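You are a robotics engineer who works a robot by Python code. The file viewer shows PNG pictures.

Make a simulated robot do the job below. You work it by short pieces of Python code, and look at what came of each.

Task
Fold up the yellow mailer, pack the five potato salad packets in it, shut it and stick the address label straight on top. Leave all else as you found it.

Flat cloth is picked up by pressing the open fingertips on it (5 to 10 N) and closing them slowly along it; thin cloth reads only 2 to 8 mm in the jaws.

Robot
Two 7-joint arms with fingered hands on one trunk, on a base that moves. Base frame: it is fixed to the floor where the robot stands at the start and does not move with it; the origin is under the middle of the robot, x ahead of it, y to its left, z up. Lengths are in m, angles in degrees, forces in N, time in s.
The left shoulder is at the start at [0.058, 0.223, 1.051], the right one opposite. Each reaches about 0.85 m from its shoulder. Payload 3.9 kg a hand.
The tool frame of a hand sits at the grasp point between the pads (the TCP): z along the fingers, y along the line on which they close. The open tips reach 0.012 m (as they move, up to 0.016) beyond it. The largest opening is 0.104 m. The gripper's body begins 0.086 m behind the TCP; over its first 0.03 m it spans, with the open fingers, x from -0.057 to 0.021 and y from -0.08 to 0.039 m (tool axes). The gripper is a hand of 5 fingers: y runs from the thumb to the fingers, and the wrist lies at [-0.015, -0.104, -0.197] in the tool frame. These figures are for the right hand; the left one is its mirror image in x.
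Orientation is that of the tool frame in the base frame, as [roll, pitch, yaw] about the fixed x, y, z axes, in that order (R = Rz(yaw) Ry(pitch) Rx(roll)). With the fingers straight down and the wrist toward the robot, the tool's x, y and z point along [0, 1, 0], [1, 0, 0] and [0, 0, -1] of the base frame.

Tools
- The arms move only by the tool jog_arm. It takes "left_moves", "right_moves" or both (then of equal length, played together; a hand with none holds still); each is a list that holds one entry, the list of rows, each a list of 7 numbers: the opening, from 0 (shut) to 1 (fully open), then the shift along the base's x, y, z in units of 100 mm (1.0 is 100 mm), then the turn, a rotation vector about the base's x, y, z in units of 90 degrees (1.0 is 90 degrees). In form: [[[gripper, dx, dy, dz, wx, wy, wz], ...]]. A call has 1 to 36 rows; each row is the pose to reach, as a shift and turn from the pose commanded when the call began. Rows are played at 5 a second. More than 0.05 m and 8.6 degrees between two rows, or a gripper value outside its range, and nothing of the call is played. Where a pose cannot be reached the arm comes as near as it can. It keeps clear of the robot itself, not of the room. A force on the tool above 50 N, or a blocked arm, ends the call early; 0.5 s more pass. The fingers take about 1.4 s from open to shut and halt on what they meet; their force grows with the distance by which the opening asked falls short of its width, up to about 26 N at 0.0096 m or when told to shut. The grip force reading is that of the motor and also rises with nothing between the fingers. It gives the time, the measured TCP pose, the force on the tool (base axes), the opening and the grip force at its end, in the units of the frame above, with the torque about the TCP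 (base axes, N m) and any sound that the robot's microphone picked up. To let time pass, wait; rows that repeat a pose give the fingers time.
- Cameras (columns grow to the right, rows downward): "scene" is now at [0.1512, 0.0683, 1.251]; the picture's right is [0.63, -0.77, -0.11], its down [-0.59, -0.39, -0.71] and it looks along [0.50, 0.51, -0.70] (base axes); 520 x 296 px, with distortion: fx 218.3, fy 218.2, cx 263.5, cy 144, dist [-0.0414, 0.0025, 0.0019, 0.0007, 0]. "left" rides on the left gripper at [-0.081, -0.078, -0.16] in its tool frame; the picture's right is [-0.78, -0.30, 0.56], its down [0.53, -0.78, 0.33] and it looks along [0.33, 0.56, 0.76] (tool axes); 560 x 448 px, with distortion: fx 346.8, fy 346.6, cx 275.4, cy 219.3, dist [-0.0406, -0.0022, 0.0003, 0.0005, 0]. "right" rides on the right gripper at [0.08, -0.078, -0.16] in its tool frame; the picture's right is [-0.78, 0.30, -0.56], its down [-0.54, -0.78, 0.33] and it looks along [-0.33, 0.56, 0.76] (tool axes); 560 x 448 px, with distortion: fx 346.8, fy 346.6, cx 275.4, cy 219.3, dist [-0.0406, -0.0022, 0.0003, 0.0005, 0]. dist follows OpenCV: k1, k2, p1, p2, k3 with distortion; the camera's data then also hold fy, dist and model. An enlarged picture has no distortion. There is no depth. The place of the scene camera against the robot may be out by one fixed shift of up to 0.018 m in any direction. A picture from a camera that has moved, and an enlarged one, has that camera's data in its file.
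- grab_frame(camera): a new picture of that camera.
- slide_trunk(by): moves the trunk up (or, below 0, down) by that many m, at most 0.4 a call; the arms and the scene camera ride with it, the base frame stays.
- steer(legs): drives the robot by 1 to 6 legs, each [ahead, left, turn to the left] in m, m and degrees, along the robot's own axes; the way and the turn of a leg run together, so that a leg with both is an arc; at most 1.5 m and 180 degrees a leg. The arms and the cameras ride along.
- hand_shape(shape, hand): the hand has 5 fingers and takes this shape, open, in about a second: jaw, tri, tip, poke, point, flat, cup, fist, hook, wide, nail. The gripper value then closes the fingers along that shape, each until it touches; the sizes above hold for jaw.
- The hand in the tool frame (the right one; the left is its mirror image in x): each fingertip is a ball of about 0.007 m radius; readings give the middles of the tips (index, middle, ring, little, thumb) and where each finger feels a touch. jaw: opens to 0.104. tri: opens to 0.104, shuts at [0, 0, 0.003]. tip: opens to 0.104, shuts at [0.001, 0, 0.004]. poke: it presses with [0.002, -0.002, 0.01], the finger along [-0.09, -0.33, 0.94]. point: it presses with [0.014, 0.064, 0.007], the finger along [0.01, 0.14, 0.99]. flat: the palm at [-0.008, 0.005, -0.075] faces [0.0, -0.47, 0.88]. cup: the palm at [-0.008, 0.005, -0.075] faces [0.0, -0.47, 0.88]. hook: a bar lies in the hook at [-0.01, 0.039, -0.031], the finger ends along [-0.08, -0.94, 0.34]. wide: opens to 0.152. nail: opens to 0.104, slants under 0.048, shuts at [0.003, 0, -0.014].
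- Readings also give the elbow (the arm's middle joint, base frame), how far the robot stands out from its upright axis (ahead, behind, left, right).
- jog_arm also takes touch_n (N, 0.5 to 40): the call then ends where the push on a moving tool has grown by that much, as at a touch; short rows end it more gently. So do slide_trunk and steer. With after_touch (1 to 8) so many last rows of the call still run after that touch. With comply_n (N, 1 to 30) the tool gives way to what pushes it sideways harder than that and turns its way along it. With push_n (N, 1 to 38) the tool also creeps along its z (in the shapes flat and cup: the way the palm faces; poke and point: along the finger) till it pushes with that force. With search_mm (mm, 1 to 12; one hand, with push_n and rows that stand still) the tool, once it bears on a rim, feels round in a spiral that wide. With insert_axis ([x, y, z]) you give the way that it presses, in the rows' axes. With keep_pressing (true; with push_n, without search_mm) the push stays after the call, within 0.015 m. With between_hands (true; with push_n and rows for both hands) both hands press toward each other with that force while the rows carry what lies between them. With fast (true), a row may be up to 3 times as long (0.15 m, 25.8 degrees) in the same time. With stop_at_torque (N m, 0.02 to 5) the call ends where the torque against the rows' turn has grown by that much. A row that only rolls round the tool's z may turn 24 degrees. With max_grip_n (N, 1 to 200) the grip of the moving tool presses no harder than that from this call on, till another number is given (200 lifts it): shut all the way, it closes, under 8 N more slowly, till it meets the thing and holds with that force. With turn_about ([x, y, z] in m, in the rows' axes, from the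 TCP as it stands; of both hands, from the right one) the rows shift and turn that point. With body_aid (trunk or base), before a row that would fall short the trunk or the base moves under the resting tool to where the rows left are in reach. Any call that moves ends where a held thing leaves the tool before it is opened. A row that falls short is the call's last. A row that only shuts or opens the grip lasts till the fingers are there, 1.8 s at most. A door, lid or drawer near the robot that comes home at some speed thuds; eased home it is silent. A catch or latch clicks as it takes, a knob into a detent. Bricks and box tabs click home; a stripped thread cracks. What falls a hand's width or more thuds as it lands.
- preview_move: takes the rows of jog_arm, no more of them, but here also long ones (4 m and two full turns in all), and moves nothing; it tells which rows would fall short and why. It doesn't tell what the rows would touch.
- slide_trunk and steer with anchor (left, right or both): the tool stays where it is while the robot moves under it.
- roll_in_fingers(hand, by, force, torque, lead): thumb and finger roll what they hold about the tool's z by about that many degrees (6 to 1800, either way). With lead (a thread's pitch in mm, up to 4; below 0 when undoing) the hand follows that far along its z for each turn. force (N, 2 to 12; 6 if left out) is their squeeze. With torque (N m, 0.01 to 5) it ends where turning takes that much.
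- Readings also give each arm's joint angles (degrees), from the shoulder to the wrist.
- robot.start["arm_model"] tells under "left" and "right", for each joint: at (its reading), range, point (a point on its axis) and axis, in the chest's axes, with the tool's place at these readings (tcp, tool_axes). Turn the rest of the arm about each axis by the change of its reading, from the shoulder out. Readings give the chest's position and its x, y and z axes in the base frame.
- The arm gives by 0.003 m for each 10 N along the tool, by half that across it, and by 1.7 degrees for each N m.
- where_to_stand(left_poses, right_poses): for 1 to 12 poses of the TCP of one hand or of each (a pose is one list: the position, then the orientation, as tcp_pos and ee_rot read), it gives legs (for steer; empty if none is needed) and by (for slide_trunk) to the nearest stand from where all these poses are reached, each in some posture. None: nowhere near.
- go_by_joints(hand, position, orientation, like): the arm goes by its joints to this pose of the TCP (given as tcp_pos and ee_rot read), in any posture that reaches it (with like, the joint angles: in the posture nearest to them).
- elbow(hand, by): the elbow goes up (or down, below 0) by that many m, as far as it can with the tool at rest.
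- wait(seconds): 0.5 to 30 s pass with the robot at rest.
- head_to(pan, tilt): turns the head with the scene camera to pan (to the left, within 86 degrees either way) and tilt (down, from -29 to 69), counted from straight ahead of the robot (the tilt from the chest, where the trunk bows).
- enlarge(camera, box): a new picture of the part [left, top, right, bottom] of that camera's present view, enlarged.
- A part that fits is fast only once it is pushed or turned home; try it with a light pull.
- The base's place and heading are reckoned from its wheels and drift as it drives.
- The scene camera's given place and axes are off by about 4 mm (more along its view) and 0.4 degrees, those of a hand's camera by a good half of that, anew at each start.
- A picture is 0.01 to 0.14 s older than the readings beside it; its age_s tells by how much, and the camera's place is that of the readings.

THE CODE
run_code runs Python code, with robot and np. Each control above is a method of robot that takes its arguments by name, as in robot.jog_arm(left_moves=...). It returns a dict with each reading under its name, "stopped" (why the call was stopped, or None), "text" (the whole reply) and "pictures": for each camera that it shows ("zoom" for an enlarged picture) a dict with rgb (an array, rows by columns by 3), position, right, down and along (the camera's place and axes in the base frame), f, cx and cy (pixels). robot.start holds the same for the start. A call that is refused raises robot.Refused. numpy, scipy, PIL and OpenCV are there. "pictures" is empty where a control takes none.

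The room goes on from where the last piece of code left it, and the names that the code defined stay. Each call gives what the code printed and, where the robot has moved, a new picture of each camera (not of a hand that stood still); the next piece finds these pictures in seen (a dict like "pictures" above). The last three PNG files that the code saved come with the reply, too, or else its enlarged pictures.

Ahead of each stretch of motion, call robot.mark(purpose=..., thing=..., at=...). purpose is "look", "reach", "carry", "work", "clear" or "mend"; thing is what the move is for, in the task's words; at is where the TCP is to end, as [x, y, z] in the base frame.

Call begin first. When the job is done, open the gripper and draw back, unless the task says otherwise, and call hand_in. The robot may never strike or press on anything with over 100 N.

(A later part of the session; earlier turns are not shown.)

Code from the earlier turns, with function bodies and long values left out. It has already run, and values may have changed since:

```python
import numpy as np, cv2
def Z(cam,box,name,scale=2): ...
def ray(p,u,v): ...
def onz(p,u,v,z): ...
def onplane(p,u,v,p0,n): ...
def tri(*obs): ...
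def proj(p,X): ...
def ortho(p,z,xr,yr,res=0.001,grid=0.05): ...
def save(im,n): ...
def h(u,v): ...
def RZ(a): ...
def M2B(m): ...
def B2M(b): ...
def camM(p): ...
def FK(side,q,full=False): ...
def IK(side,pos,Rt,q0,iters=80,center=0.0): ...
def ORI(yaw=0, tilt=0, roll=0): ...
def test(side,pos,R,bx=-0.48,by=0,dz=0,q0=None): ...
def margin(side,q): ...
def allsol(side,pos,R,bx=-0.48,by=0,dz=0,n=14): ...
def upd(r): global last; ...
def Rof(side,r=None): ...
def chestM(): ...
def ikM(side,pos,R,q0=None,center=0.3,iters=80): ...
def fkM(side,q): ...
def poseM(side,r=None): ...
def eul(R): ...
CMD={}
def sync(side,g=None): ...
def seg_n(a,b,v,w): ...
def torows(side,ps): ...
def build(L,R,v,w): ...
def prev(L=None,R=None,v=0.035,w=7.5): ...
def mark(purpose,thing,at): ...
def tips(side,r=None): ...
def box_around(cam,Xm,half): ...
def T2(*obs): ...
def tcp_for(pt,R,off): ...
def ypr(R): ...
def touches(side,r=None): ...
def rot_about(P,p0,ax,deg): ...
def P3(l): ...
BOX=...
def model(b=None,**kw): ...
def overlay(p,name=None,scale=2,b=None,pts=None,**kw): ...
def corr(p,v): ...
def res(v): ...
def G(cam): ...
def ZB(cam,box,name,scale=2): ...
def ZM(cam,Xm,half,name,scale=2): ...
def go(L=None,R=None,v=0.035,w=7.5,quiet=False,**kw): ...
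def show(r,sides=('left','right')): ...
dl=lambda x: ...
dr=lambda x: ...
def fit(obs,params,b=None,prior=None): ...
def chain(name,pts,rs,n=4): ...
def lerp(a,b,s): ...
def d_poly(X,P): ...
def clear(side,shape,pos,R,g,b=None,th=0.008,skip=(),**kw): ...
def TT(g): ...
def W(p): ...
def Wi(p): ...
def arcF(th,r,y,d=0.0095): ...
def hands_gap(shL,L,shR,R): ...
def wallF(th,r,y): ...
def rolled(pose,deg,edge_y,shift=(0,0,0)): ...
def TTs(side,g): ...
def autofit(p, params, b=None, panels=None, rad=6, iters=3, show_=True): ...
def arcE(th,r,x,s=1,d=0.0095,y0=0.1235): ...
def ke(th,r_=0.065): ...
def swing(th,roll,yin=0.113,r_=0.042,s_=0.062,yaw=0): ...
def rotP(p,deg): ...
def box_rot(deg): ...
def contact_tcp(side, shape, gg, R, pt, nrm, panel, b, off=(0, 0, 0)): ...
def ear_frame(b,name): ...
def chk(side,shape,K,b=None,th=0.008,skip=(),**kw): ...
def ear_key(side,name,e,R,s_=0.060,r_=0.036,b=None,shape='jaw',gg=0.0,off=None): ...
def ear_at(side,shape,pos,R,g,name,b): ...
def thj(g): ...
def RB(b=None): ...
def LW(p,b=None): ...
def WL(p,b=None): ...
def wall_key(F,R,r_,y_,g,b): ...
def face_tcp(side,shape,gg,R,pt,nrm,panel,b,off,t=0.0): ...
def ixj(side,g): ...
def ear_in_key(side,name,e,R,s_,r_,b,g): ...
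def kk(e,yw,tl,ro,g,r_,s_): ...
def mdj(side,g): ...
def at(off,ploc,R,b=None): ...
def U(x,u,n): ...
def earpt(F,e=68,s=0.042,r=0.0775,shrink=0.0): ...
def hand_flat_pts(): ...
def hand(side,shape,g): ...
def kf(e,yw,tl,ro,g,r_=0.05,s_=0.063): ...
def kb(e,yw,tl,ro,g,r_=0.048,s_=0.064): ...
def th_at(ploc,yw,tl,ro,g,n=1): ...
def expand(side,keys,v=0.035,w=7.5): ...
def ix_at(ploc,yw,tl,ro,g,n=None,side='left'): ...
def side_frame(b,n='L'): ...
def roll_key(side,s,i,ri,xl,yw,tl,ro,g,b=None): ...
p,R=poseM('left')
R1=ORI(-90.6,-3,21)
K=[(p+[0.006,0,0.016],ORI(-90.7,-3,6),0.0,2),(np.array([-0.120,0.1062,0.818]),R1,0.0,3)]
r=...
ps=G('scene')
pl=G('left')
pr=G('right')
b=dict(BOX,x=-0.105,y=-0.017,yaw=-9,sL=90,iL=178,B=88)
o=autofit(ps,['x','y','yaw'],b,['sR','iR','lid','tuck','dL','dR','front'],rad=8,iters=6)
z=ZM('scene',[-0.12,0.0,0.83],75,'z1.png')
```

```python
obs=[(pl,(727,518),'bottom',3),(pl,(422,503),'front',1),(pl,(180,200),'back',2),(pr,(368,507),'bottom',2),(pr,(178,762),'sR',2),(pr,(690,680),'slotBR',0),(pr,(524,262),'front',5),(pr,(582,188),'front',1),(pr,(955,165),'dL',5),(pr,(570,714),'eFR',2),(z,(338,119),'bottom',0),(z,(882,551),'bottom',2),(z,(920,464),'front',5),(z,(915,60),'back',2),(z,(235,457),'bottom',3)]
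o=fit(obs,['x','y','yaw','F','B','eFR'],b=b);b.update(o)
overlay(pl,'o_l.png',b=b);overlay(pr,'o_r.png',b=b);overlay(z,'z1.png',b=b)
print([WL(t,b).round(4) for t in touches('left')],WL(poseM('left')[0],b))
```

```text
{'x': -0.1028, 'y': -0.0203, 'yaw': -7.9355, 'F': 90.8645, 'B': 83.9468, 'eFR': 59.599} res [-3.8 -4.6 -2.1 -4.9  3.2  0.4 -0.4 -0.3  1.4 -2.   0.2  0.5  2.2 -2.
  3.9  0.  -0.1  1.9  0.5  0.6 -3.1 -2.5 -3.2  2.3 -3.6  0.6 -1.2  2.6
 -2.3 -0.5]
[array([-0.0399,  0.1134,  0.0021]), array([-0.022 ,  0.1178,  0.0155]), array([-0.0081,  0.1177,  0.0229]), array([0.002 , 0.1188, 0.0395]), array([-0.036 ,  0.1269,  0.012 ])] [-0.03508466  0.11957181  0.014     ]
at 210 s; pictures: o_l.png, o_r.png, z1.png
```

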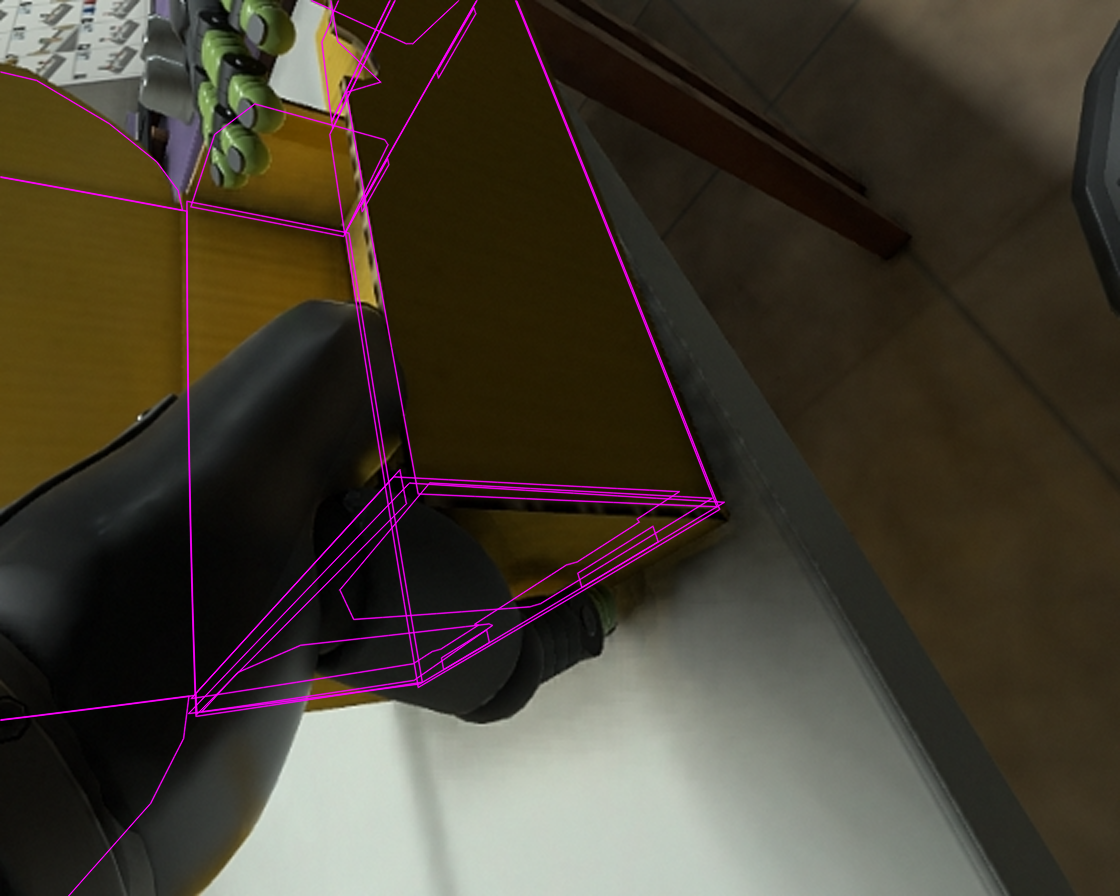

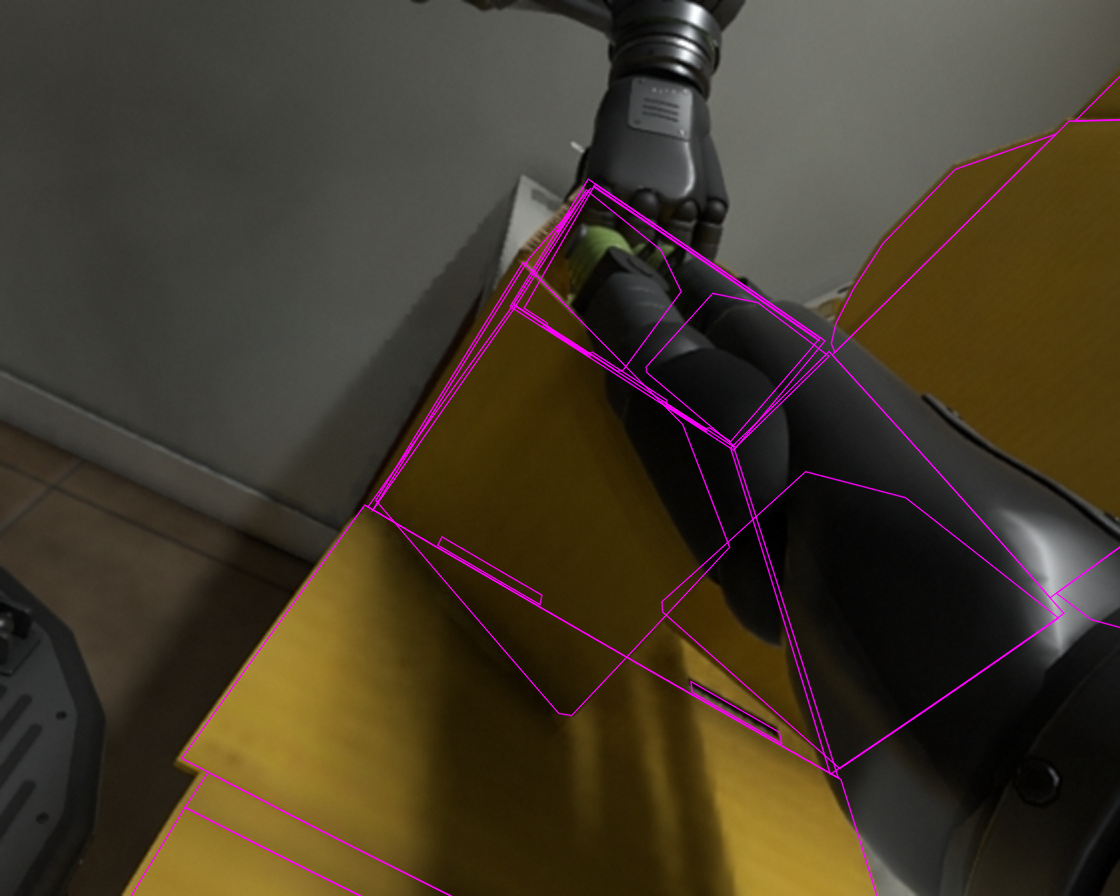

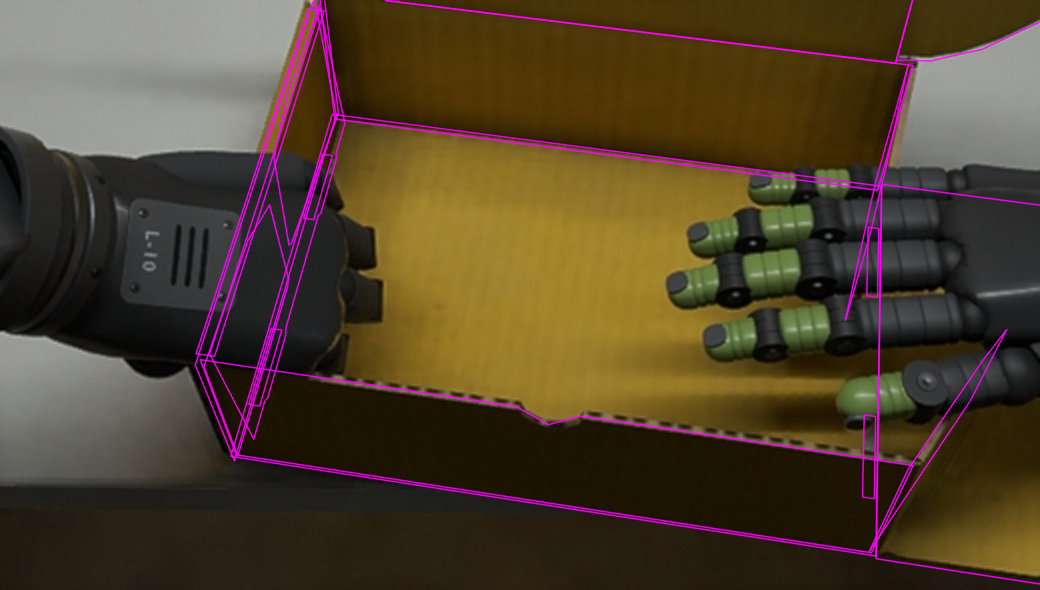

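```python
BOX.update(b)
p,R=poseM('left');sync('left',0.0)
KL=[(p+[0,0,0.016],ORI(-94,-4,14),0.0,2),(p+[0,0,0.020],ORI(-97.5,-6,8),0.0,2)]
pR,RR=CMD['right'][0].copy(),CMD['right'][1].copy()
lc=np.array([-0.0548,0.0464,-0.0603]);c=pR+RR@lc
R3=ORI(90,32,14)
KR=[(c+[0,0,0.001]-R3@lc,R3,1.0,2),(c+[-0.011,0.001,-0.002]-R3@lc,R3,1.0,3),(None,None,None,2)]
r=prev(L=KL,R=KR)
mark('work','back wall of the yellow mailer',KR[1][0])
r=go(L=KL,R=KR,max_grip_n=5)
ps=G('scene');pl=G('left');pr=G('right')
overlay(pl,'o_l.png',B=90);z=ZM('scene',[-0.12,0.0,0.83],75,'z1.png');overlay(z,'z1.png',B=90);zr=ZB('right',[250,60,430,204],'z3.png')
```

```text
7 rows: every row is in reach
left fingertips at the last pose, as now bent (base frame): [[0.471, 0.26, 0.803], [0.488, 0.262, 0.804], [0.503, 0.265, 0.809], [0.516, 0.268, 0.823], [0.469, 0.279, 0.805]]
right fingertips at the last pose, as now bent (base frame): [[0.51, 0.092, 0.864], [0.524, 0.111, 0.859], [0.548, 0.112, 0.854], [0.578, 0.099, 0.85], [0.506, 0.041, 0.869]]
  off left [-0.0013  0.0028 -0.011 ] 0.8
  off right [ 0.0017 -0.0015  0.0044] 0.3
t 212.9 stopped None
left M [-0.1224  0.1058  0.806 ] [-97.5, -6.7, 8.3] F [ 0.2 -0.8 -0.5] open 0.0079 grip 5.1 q [41, 40, -52, 112, 70, -75, -46]
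   index [-0.1288  0.0994  0.8007] thumb [-0.121   0.1184  0.804 ]
right M [-0.1689 -0.1373  0.795 ] [90.1, 32.1, 13.7] F [ 0.3 -1.7  6.7] open 0.0001 grip 0.0 q [78, 57, -120, 97, -4, 44, 67]
   index [-0.1625 -0.0688  0.8669] thumb [-0.1911 -0.1149  0.8729]
   touch left [[-0.1281, 0.1039, 0.8015], [-0.1119, 0.1017, 0.8027], None, None, [-0.123, 0.1122, 0.8048]]
   touch right [None, None, None, [-0.0984, -0.1398, 0.8524], [-0.1789, -0.1532, 0.8612]]
  > left_mean force: [0.32, -0.42, -0.08]
  > right_mean force: [0.63, -0.41, 6.99]
at 213 s; pictures: scene, right, left, o_l.png, z1.png, z3.png
```

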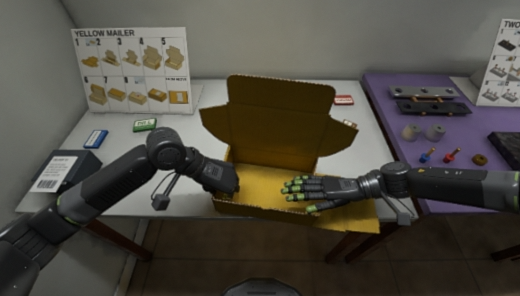

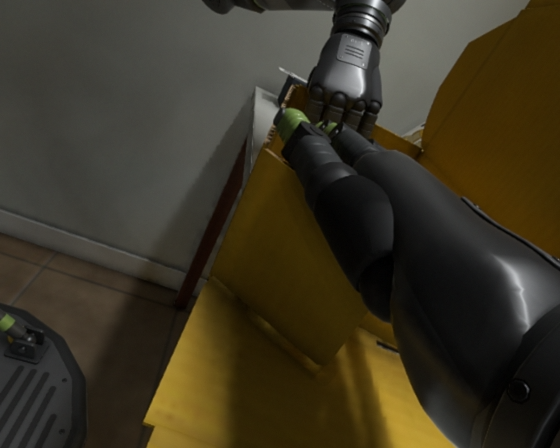

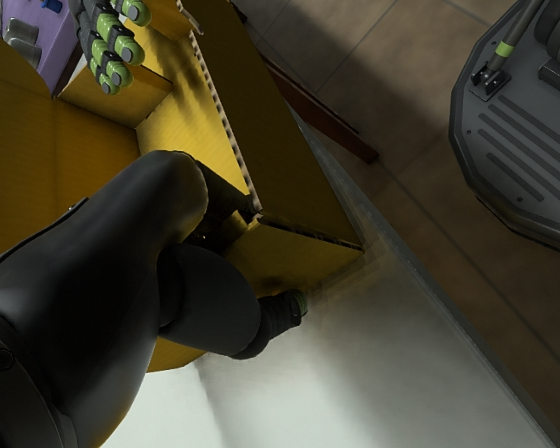

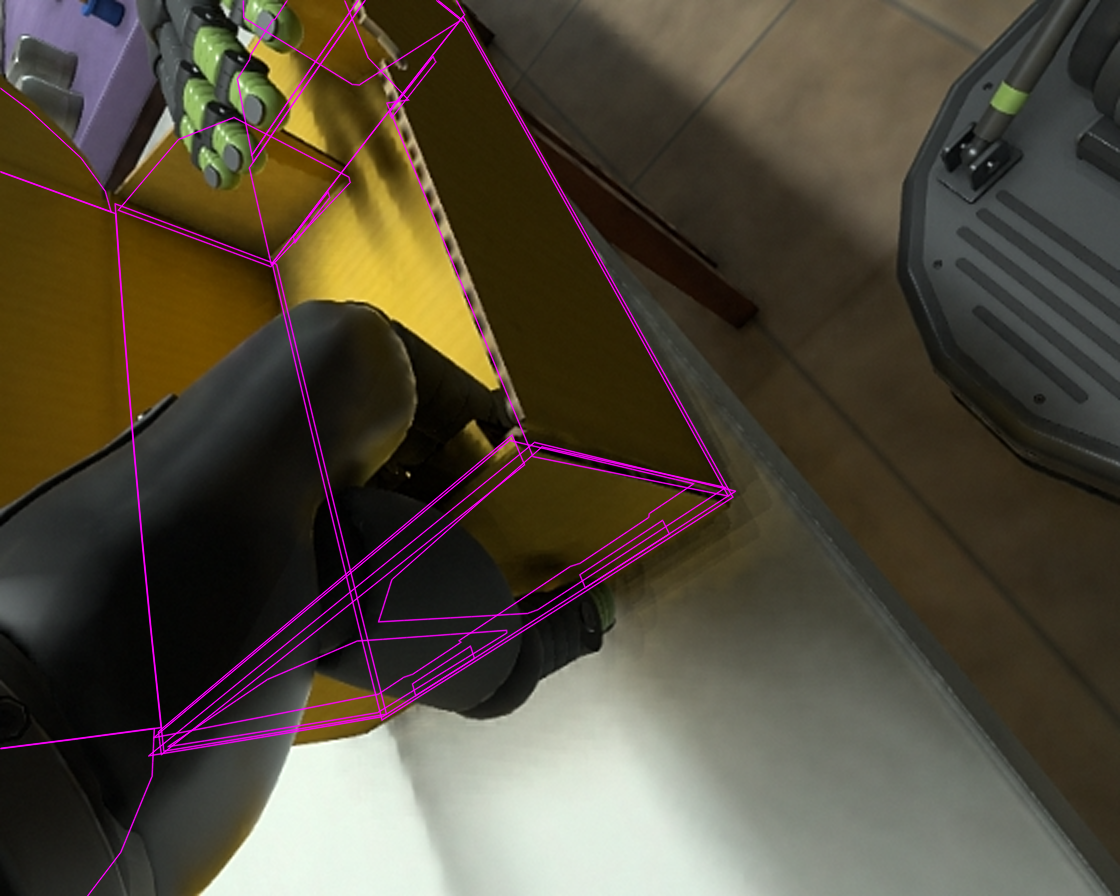

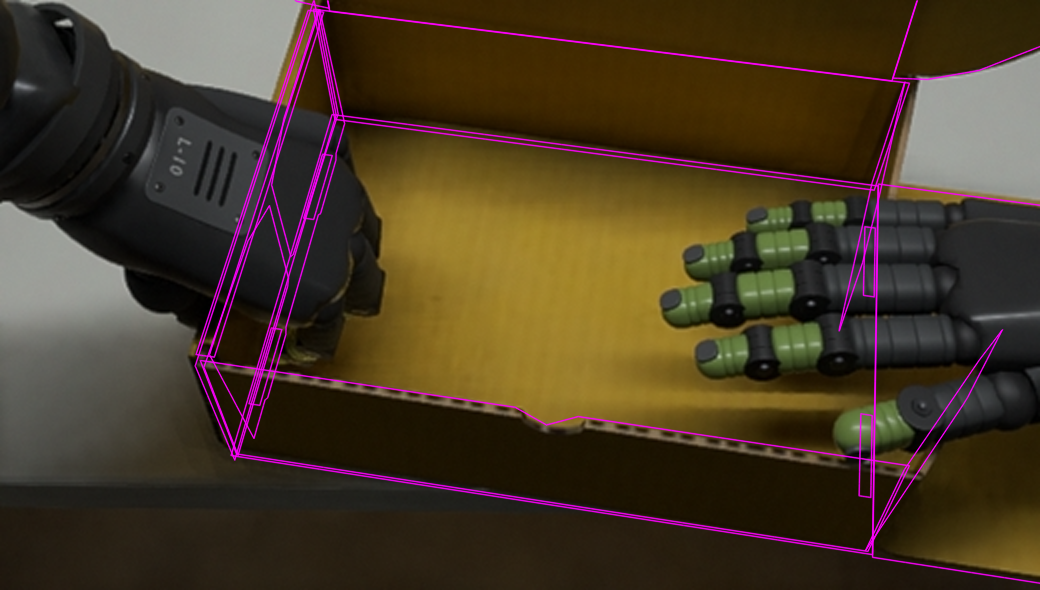

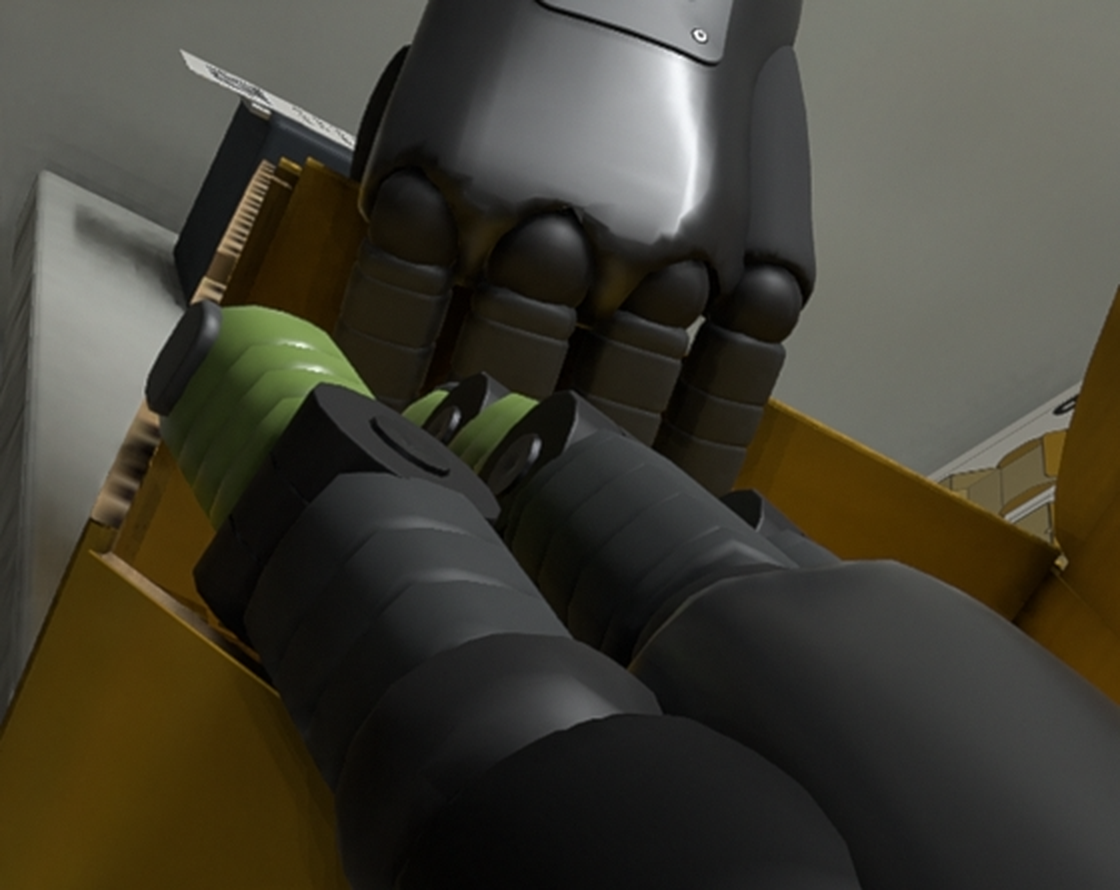

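```python
p,R=poseM('left');sync('left',0.0)
KL=[(p+[0,0,-0.008],ORI(-97.7,-5,3),0.0,2),(p+[0,0.001,-0.015],ORI(-97.7,-9,0),0.0,3),(None,None,None,2)]
pR,RR=CMD['right'][0].copy(),CMD['right'][1].copy();c=pR+RR@lc
R3=ORI(90,32,10)
KR=[(c+[0.002,0,-0.003]-R3@lc,R3,1.0,2),(None,None,None,5)]
mark('work','left inner wall of the yellow mailer',KL[1][0])
r=go(L=KL,R=KR,max_grip_n=16)
ps=G('scene');pl=G('left');pr=G('right')
overlay(pl,'o_l.png',B=90);z=ZM('scene',[-0.12,0.0,0.83],75,'z1.png');overlay(z,'z1.png',B=90);zr=ZB('right',[250,60,430,204],'z3.png')
```

```text
off left [ 0.0002 -0.0009  0.0059] 0.6
  off right [0.003  0.0012 0.0122] 0.3
t 214.9 stopped None
left M [-0.1222  0.1059  0.7969] [-97.8, -8.9, 0.6] F [ 0.9 -0.7  9.6] open 0.0062 grip 15.3 q [44, 36, -54, 106, 73, -81, -45]
   index [-0.1303  0.101   0.7931] thumb [-0.121   0.1187  0.7955]
right M [-0.1612 -0.1346  0.7949] [90.2, 32.1, 10.2] F [ 2.4 -0.8 22.2] open 0.0001 grip 0.0 q [77, 57, -119, 97, -4, 43, 64]
   index [-0.1594 -0.0662  0.8671] thumb [-0.1881 -0.1121  0.87  ]
   touch left [[-0.1293, 0.1037, 0.7929], [-0.1112, 0.1021, 0.7934], [-0.0948, 0.1008, 0.7973], None, [-0.122, 0.1131, 0.7964]]
   touch right [None, None, None, [-0.0951, -0.1368, 0.8562], [-0.1797, -0.1483, 0.8616]]
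  > left_mean force: [0.33, -0.13, 9.81]
  > right_mean force: [2.04, -0.4, 21.97]
at 215 s; pictures: scene, right, left, o_l.png, z1.png, z3.png
```

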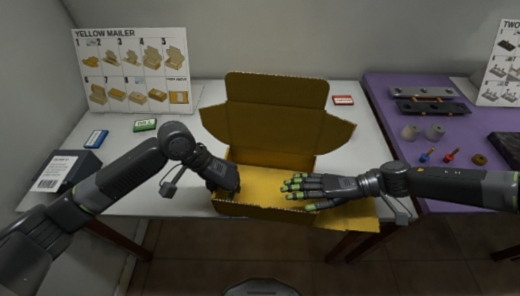

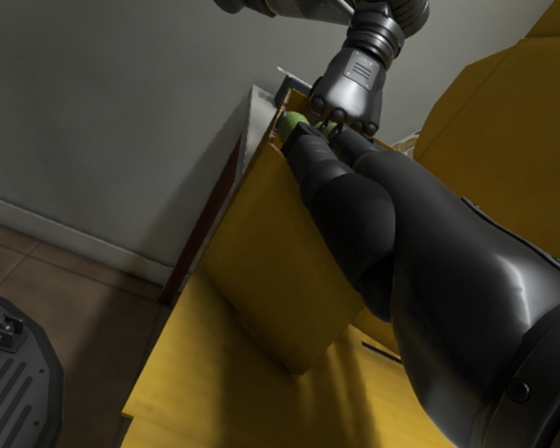

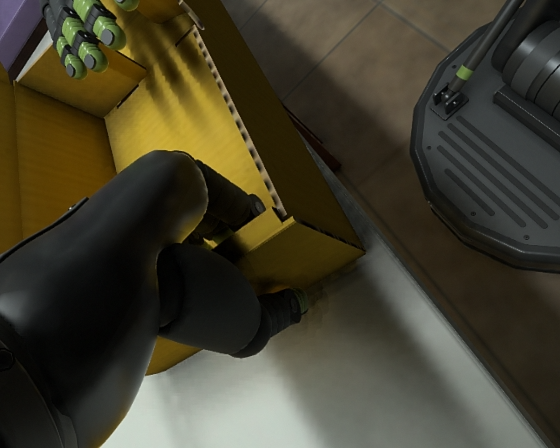

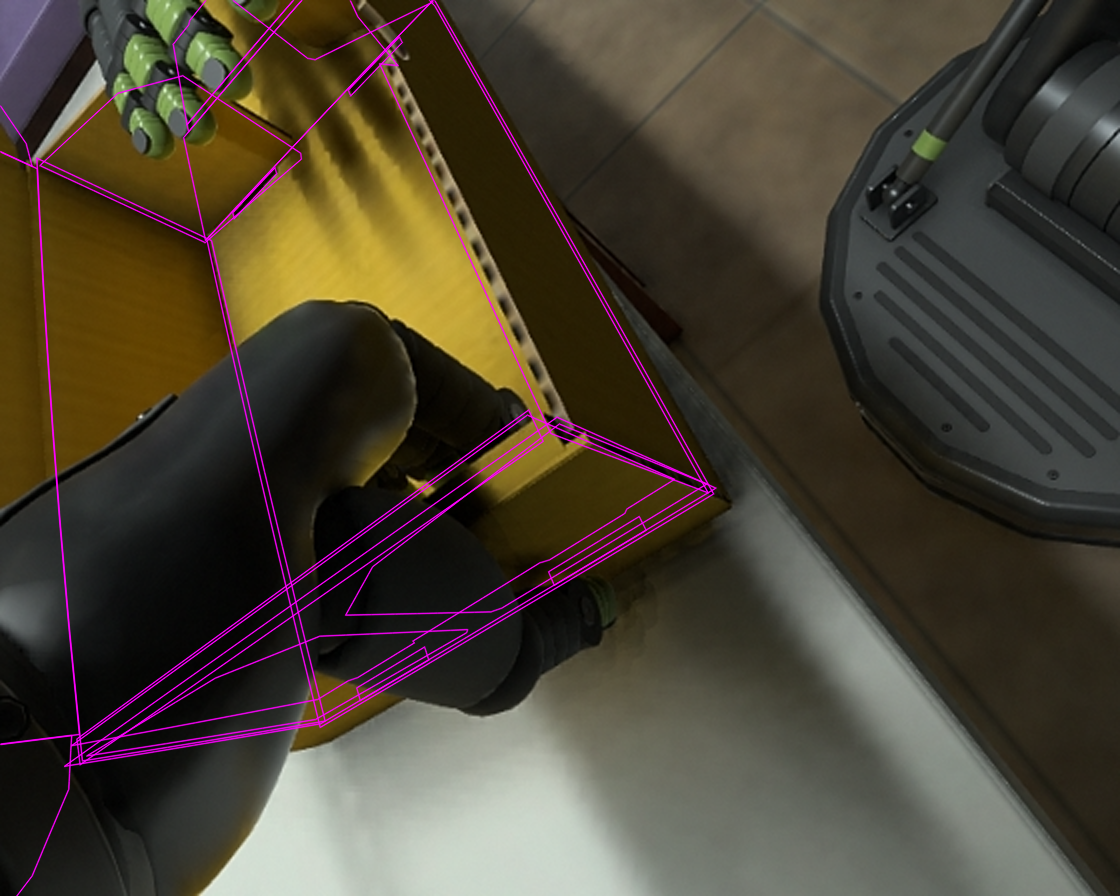

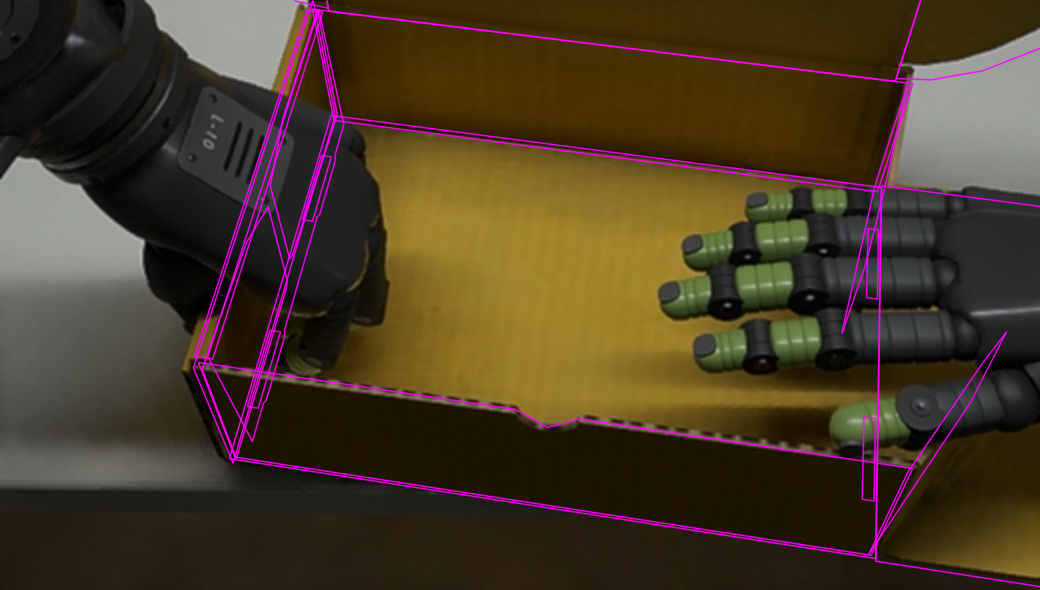

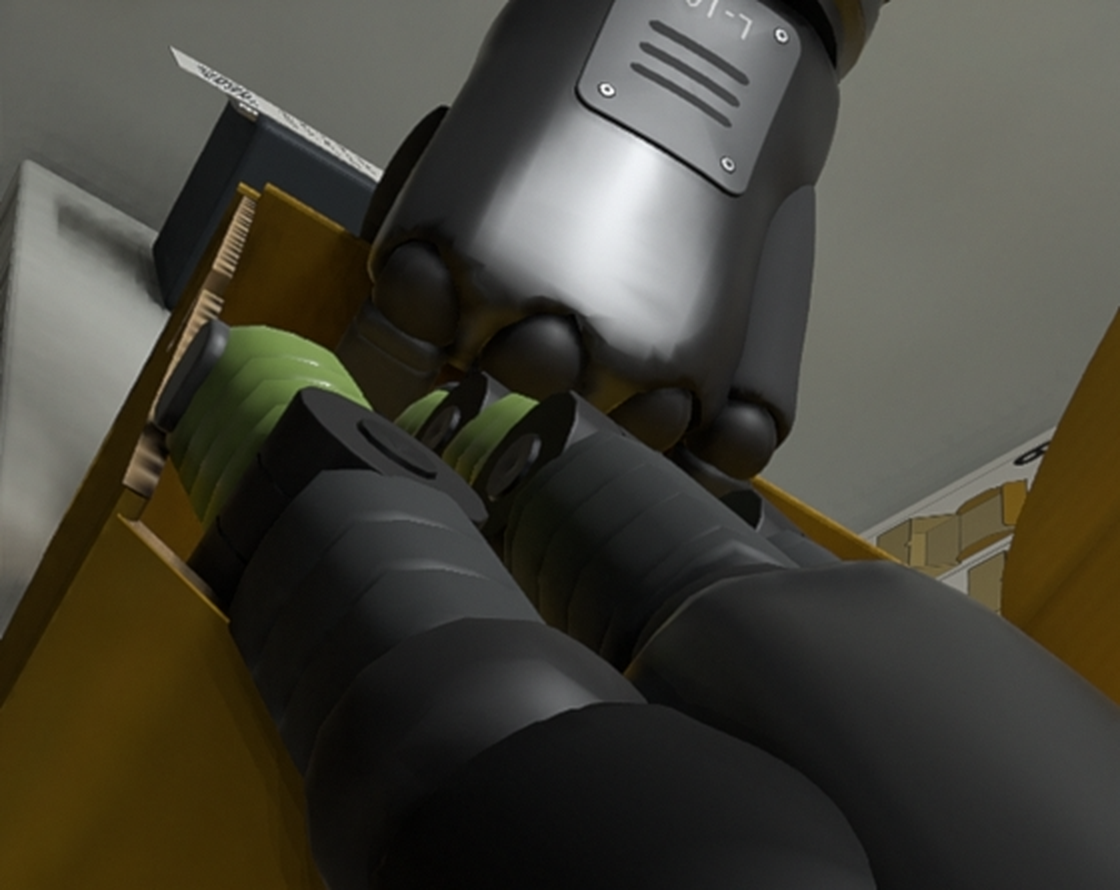

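```python
p,R=poseM('left')
KL=[(CMD['left'][0]+[0,-0.001,0.002],ORI(-97.8,-4,-3),0.0,3)]
pR,RR=poseM('right');lc=RR.T@(np.array(touches('right')[3])-pR);c=np.array(touches('right')[3]);print(lc)
R3=ORI(88,32,21)
KR=[(c+[0,0,-0.006]-R3@lc,R3,1.0,3),(c+[-0.010,0.001,-0.009]-R3@lc,R3,1.0,3),(None,None,None,1)]
r=prev(L=KL,R=KR)
mark('work','back wall of the yellow mailer',KR[1][0])
r=go(L=KL,R=KR,max_grip_n=10)
ps=G('scene');pl=G('left');pr=G('right')
overlay(pl,'o_l.png',B=90);z=ZM('scene',[-0.12,0.0,0.83],75,'z1.png');overlay(z,'z1.png',B=90);zr=ZB('right',[250,60,430,204],'z3.png')
```

```text
[-0.05420906  0.03626222 -0.06229142]
7 rows: every row is in reach
left fingertips at the last pose, as now bent (base frame): [[0.469, 0.258, 0.79], [0.487, 0.263, 0.789], [0.503, 0.267, 0.791], [0.517, 0.273, 0.804], [0.47, 0.278, 0.791]]
right fingertips at the last pose, as now bent (base frame): [[0.508, 0.096, 0.871], [0.523, 0.114, 0.864], [0.545, 0.114, 0.856], [0.573, 0.099, 0.849], [0.501, 0.043, 0.879]]
  off left [-0.0001  0.0002  0.0038] 0.4
  off right [0.0009 0.0003 0.0021] 0.7
t 216.5 stopped None
left M [-0.1225  0.106   0.7968] [-97.9, -4.3, -2.9] F [-0.9 -0.1  5.1] open 0.0064 grip 9.8 q [43, 36, -52, 102, 80, -80, -49]
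   index [-0.129   0.1002  0.7935] thumb [-0.1215  0.1186  0.7944]
right M [-0.1805 -0.1306  0.8015] [87.9, 31.7, 20.4] F [-0.7  0.3  2.3] open 0.0001 grip 0.1 q [79, 57, -122, 99, -3, 43, 73]
   index [-0.1634 -0.0622  0.8717] thumb [-0.1938 -0.1069  0.8809]
   touch left [[-0.1286, 0.1053, 0.7929], [-0.1119, 0.1025, 0.7917], [-0.0957, 0.0996, 0.7953], [-0.081, 0.0985, 0.8072], [-0.1232, 0.1131, 0.7954]]
   touch right [None, None, None, [-0.1016, -0.1362, 0.8532], None]
at 216 s; pictures: scene, right, left, o_l.png, z1.png, z3.png
```

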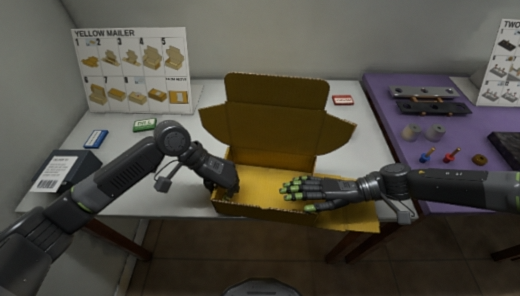

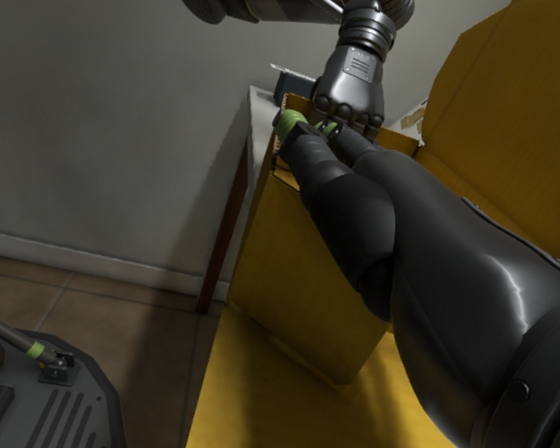

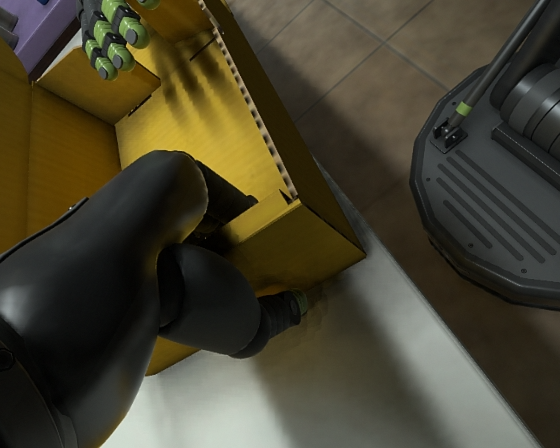

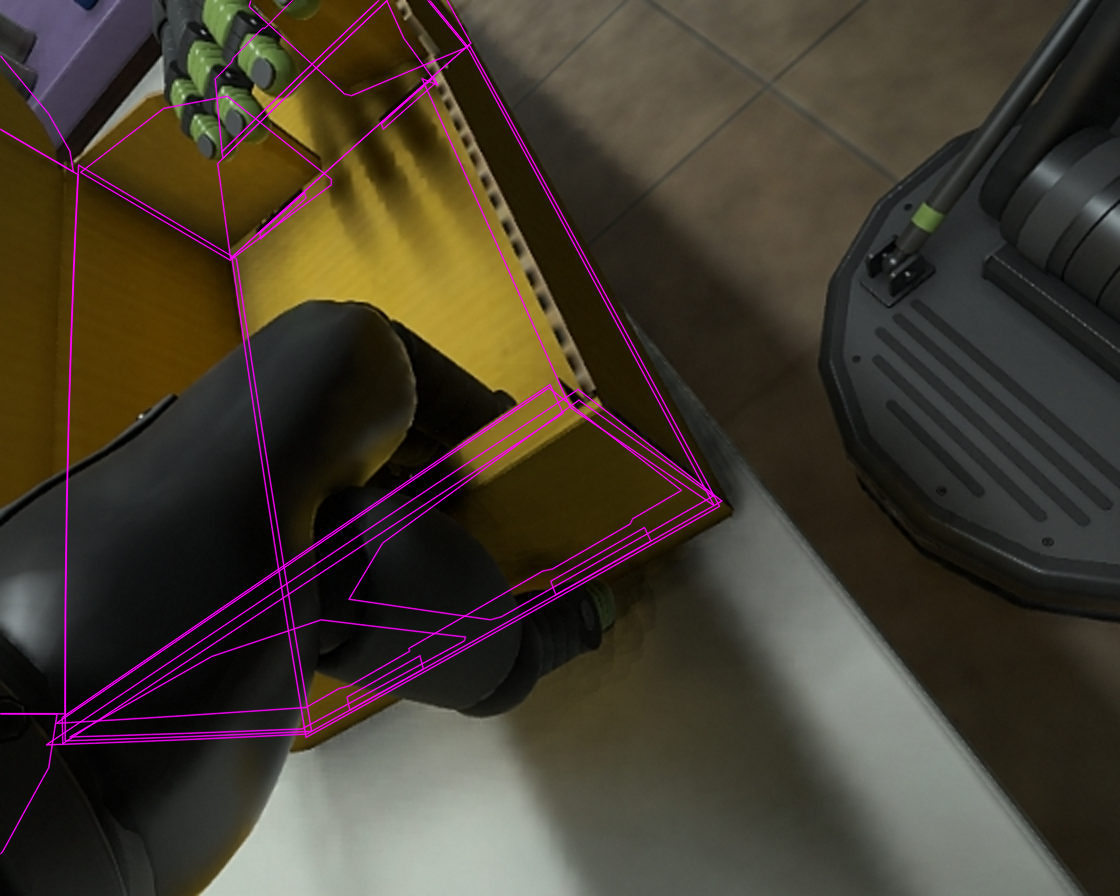

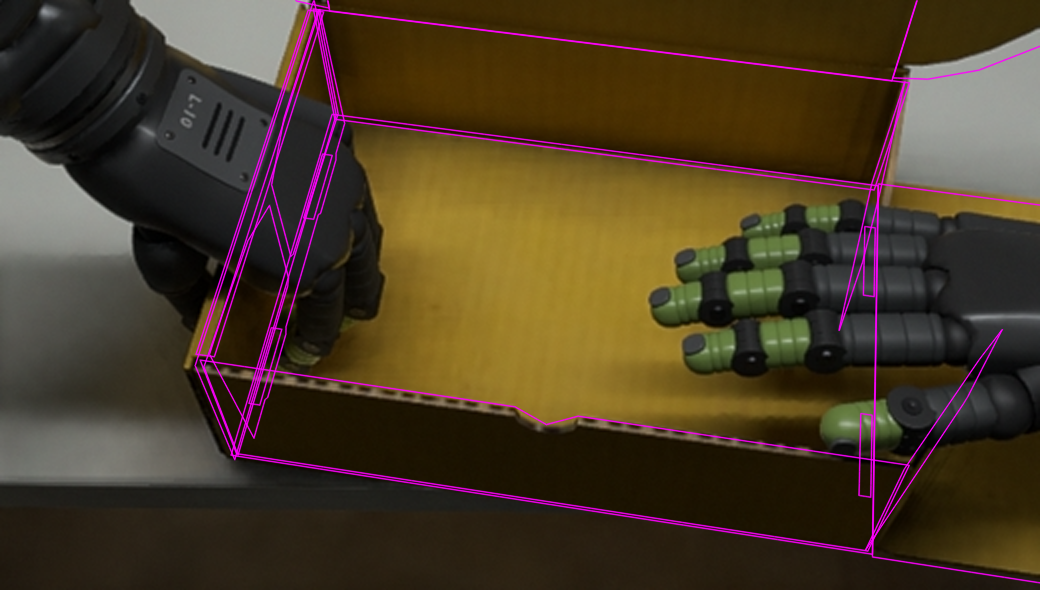

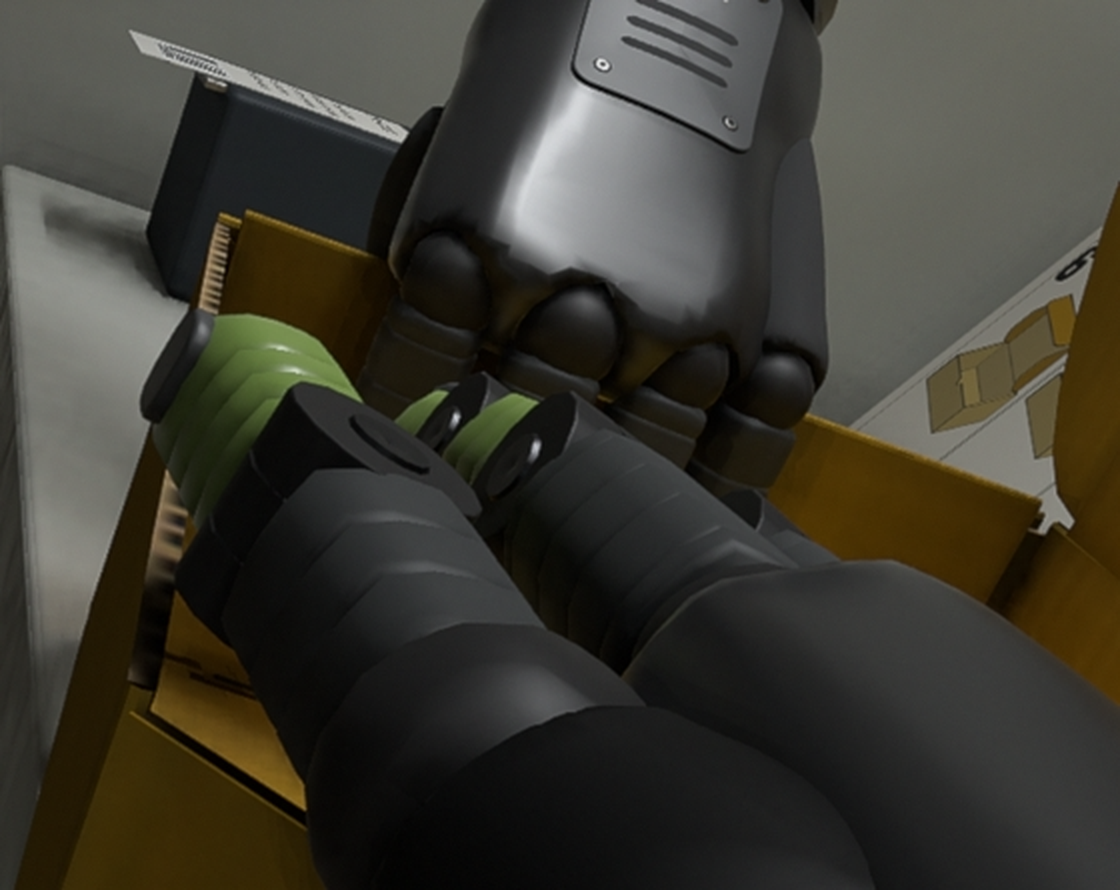

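```python
R3=ORI(85,32,21)
lc=np.array([-0.0545,0.040,-0.060])
pR,RR=poseM('right');c=WL(pR+RR@lc);print(c)
KR=[(at(lc,(c[0]+0.004,-0.118,0.084),R3),R3,1.0,1),(at(lc,(0.047,-0.119,0.085),R3),R3,1.0,2),(at(lc,(0.046,-0.119,0.073),R3),R3,1.0,2),(at(lc,(0.034,-0.119,0.066),R3),R3,1.0,3),(None,None,None,1)]
r=prev(R=KR)
mark('work','back wall of the yellow mailer',KR[3][0])
r=go(R=KR);print(WL(touches('right')[3]) if touches('right') else None)
pl=G('left')
overlay(pl,'o_l.png',B=90);z=ZM('scene',[-0.12,0.0,0.83],75,'z1.png');overlay(z,'z1.png',B=90);zr=ZB('right',[250,60,430,204],'z3.png')
```

```text
[ 0.01386349 -0.10966255  0.06705042]
9 rows: every row is in reach
right fingertips at the last pose, as now bent (base frame): [[0.532, 0.098, 0.873], [0.548, 0.115, 0.866], [0.571, 0.114, 0.858], [0.599, 0.096, 0.849], [0.521, 0.045, 0.882]]
  off right [ 0.0012 -0.0007  0.0075] 1.4
t 218.7 stopped None
right M [-0.161  -0.139   0.8087] [85.0, 32.1, 19.6] F [ 2.5  0.8 12.5] open 0.0001 grip 0.1 q [79, 58, -120, 97, -2, 43, 74]
   index [-0.1414 -0.072   0.8796] thumb [-0.1742 -0.115   0.8881]
   touch left [[-0.1281, 0.105, 0.7943], [-0.1122, 0.103, 0.7921], [-0.0966, 0.1012, 0.7951], [-0.0808, 0.0975, 0.8058], [-0.1225, 0.1137, 0.7956]]
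   touch right [None, None, None, [-0.088, -0.1512, 0.8599], None]
[ 0.0327301  -0.12760325  0.0769    ]
at 219 s; pictures: scene, right, o_l.png, z1.png, z3.png
```

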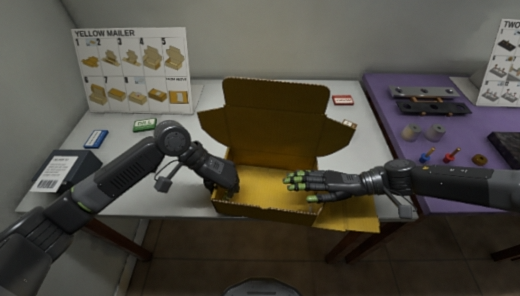

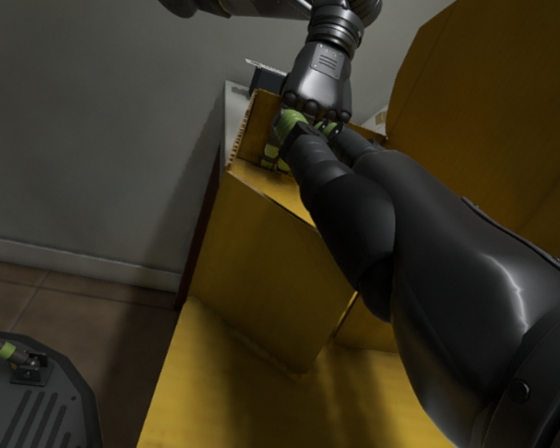

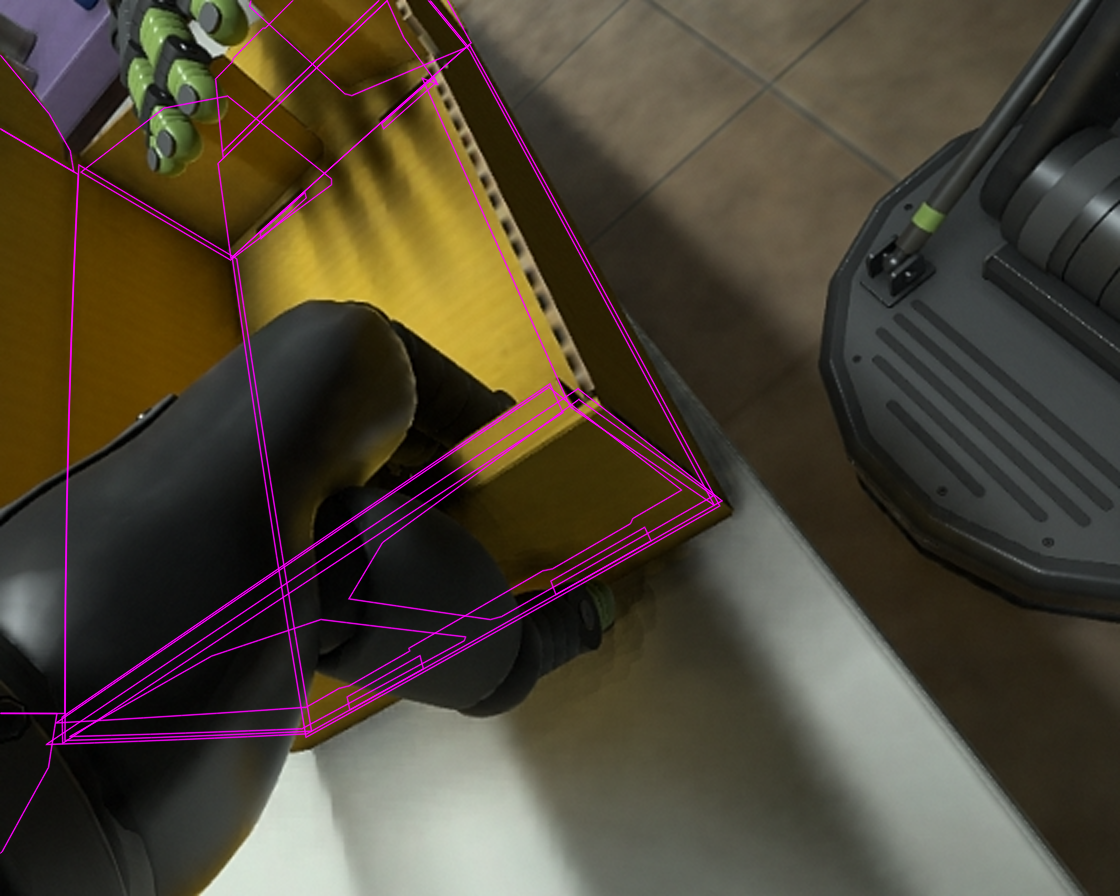

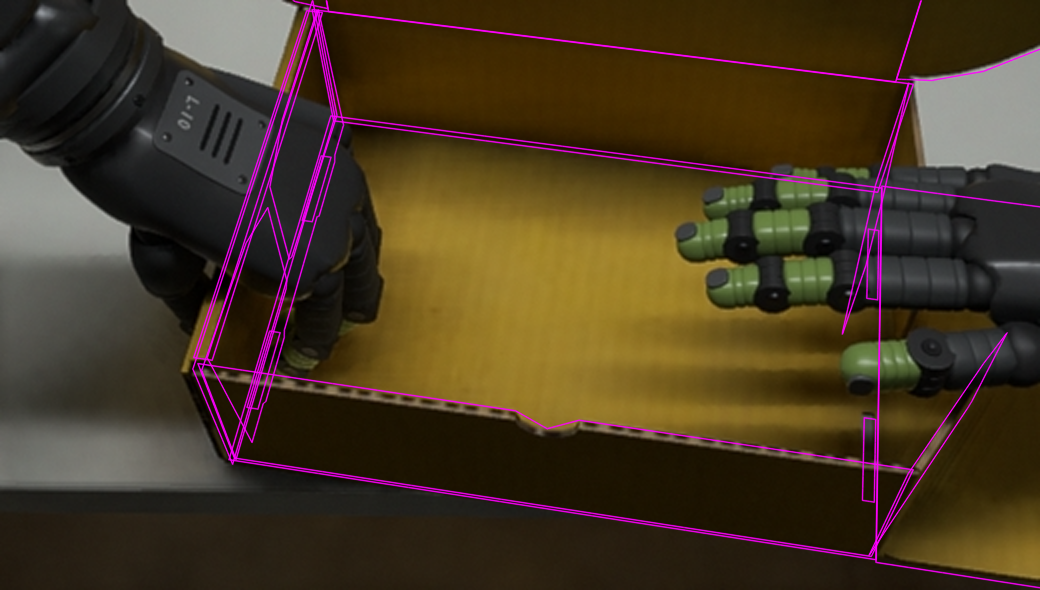

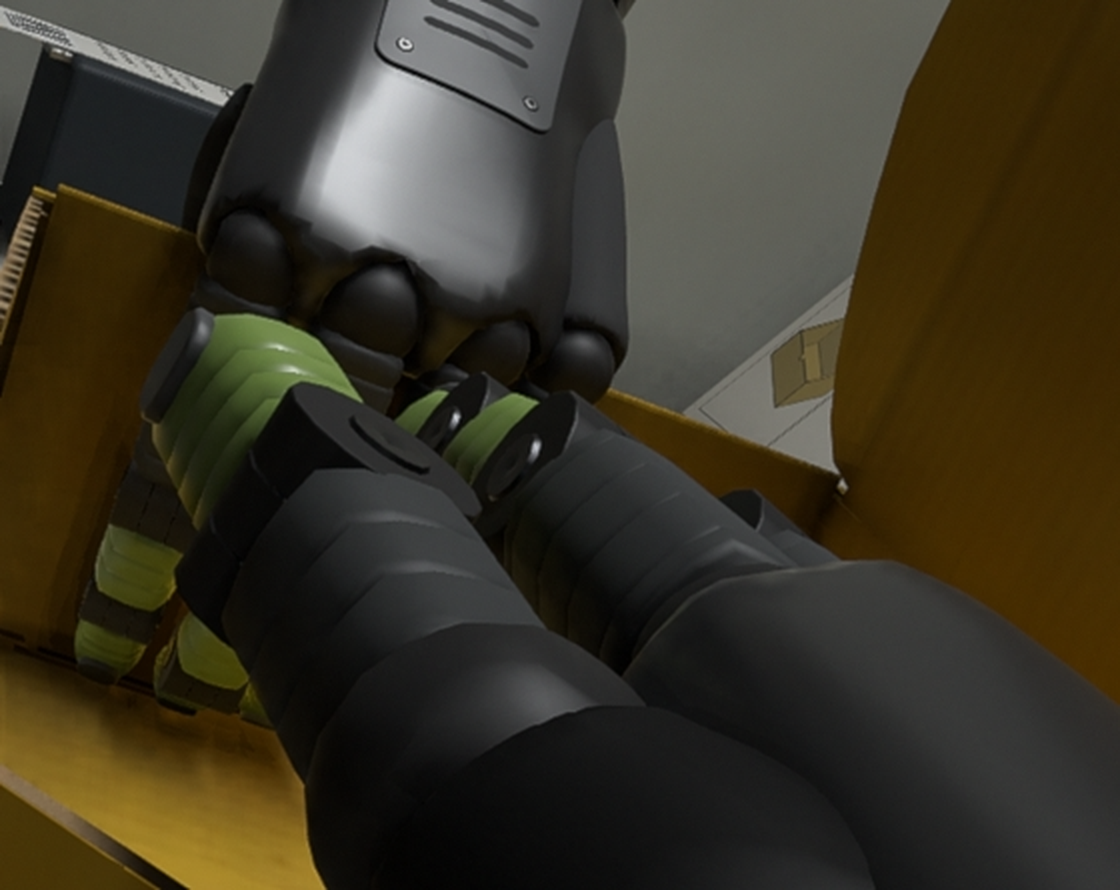

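```python
zr=ZB('right',[238,145,298,193],'z3.png');zr2=ZB('right',[235,75,295,123],'z2.png')
zs=ZM('scene',[-0.05,0.095,0.785],16,'z1.png')
```

```text
at 219 s; pictures: z3.png, z2.png, z1.png
```

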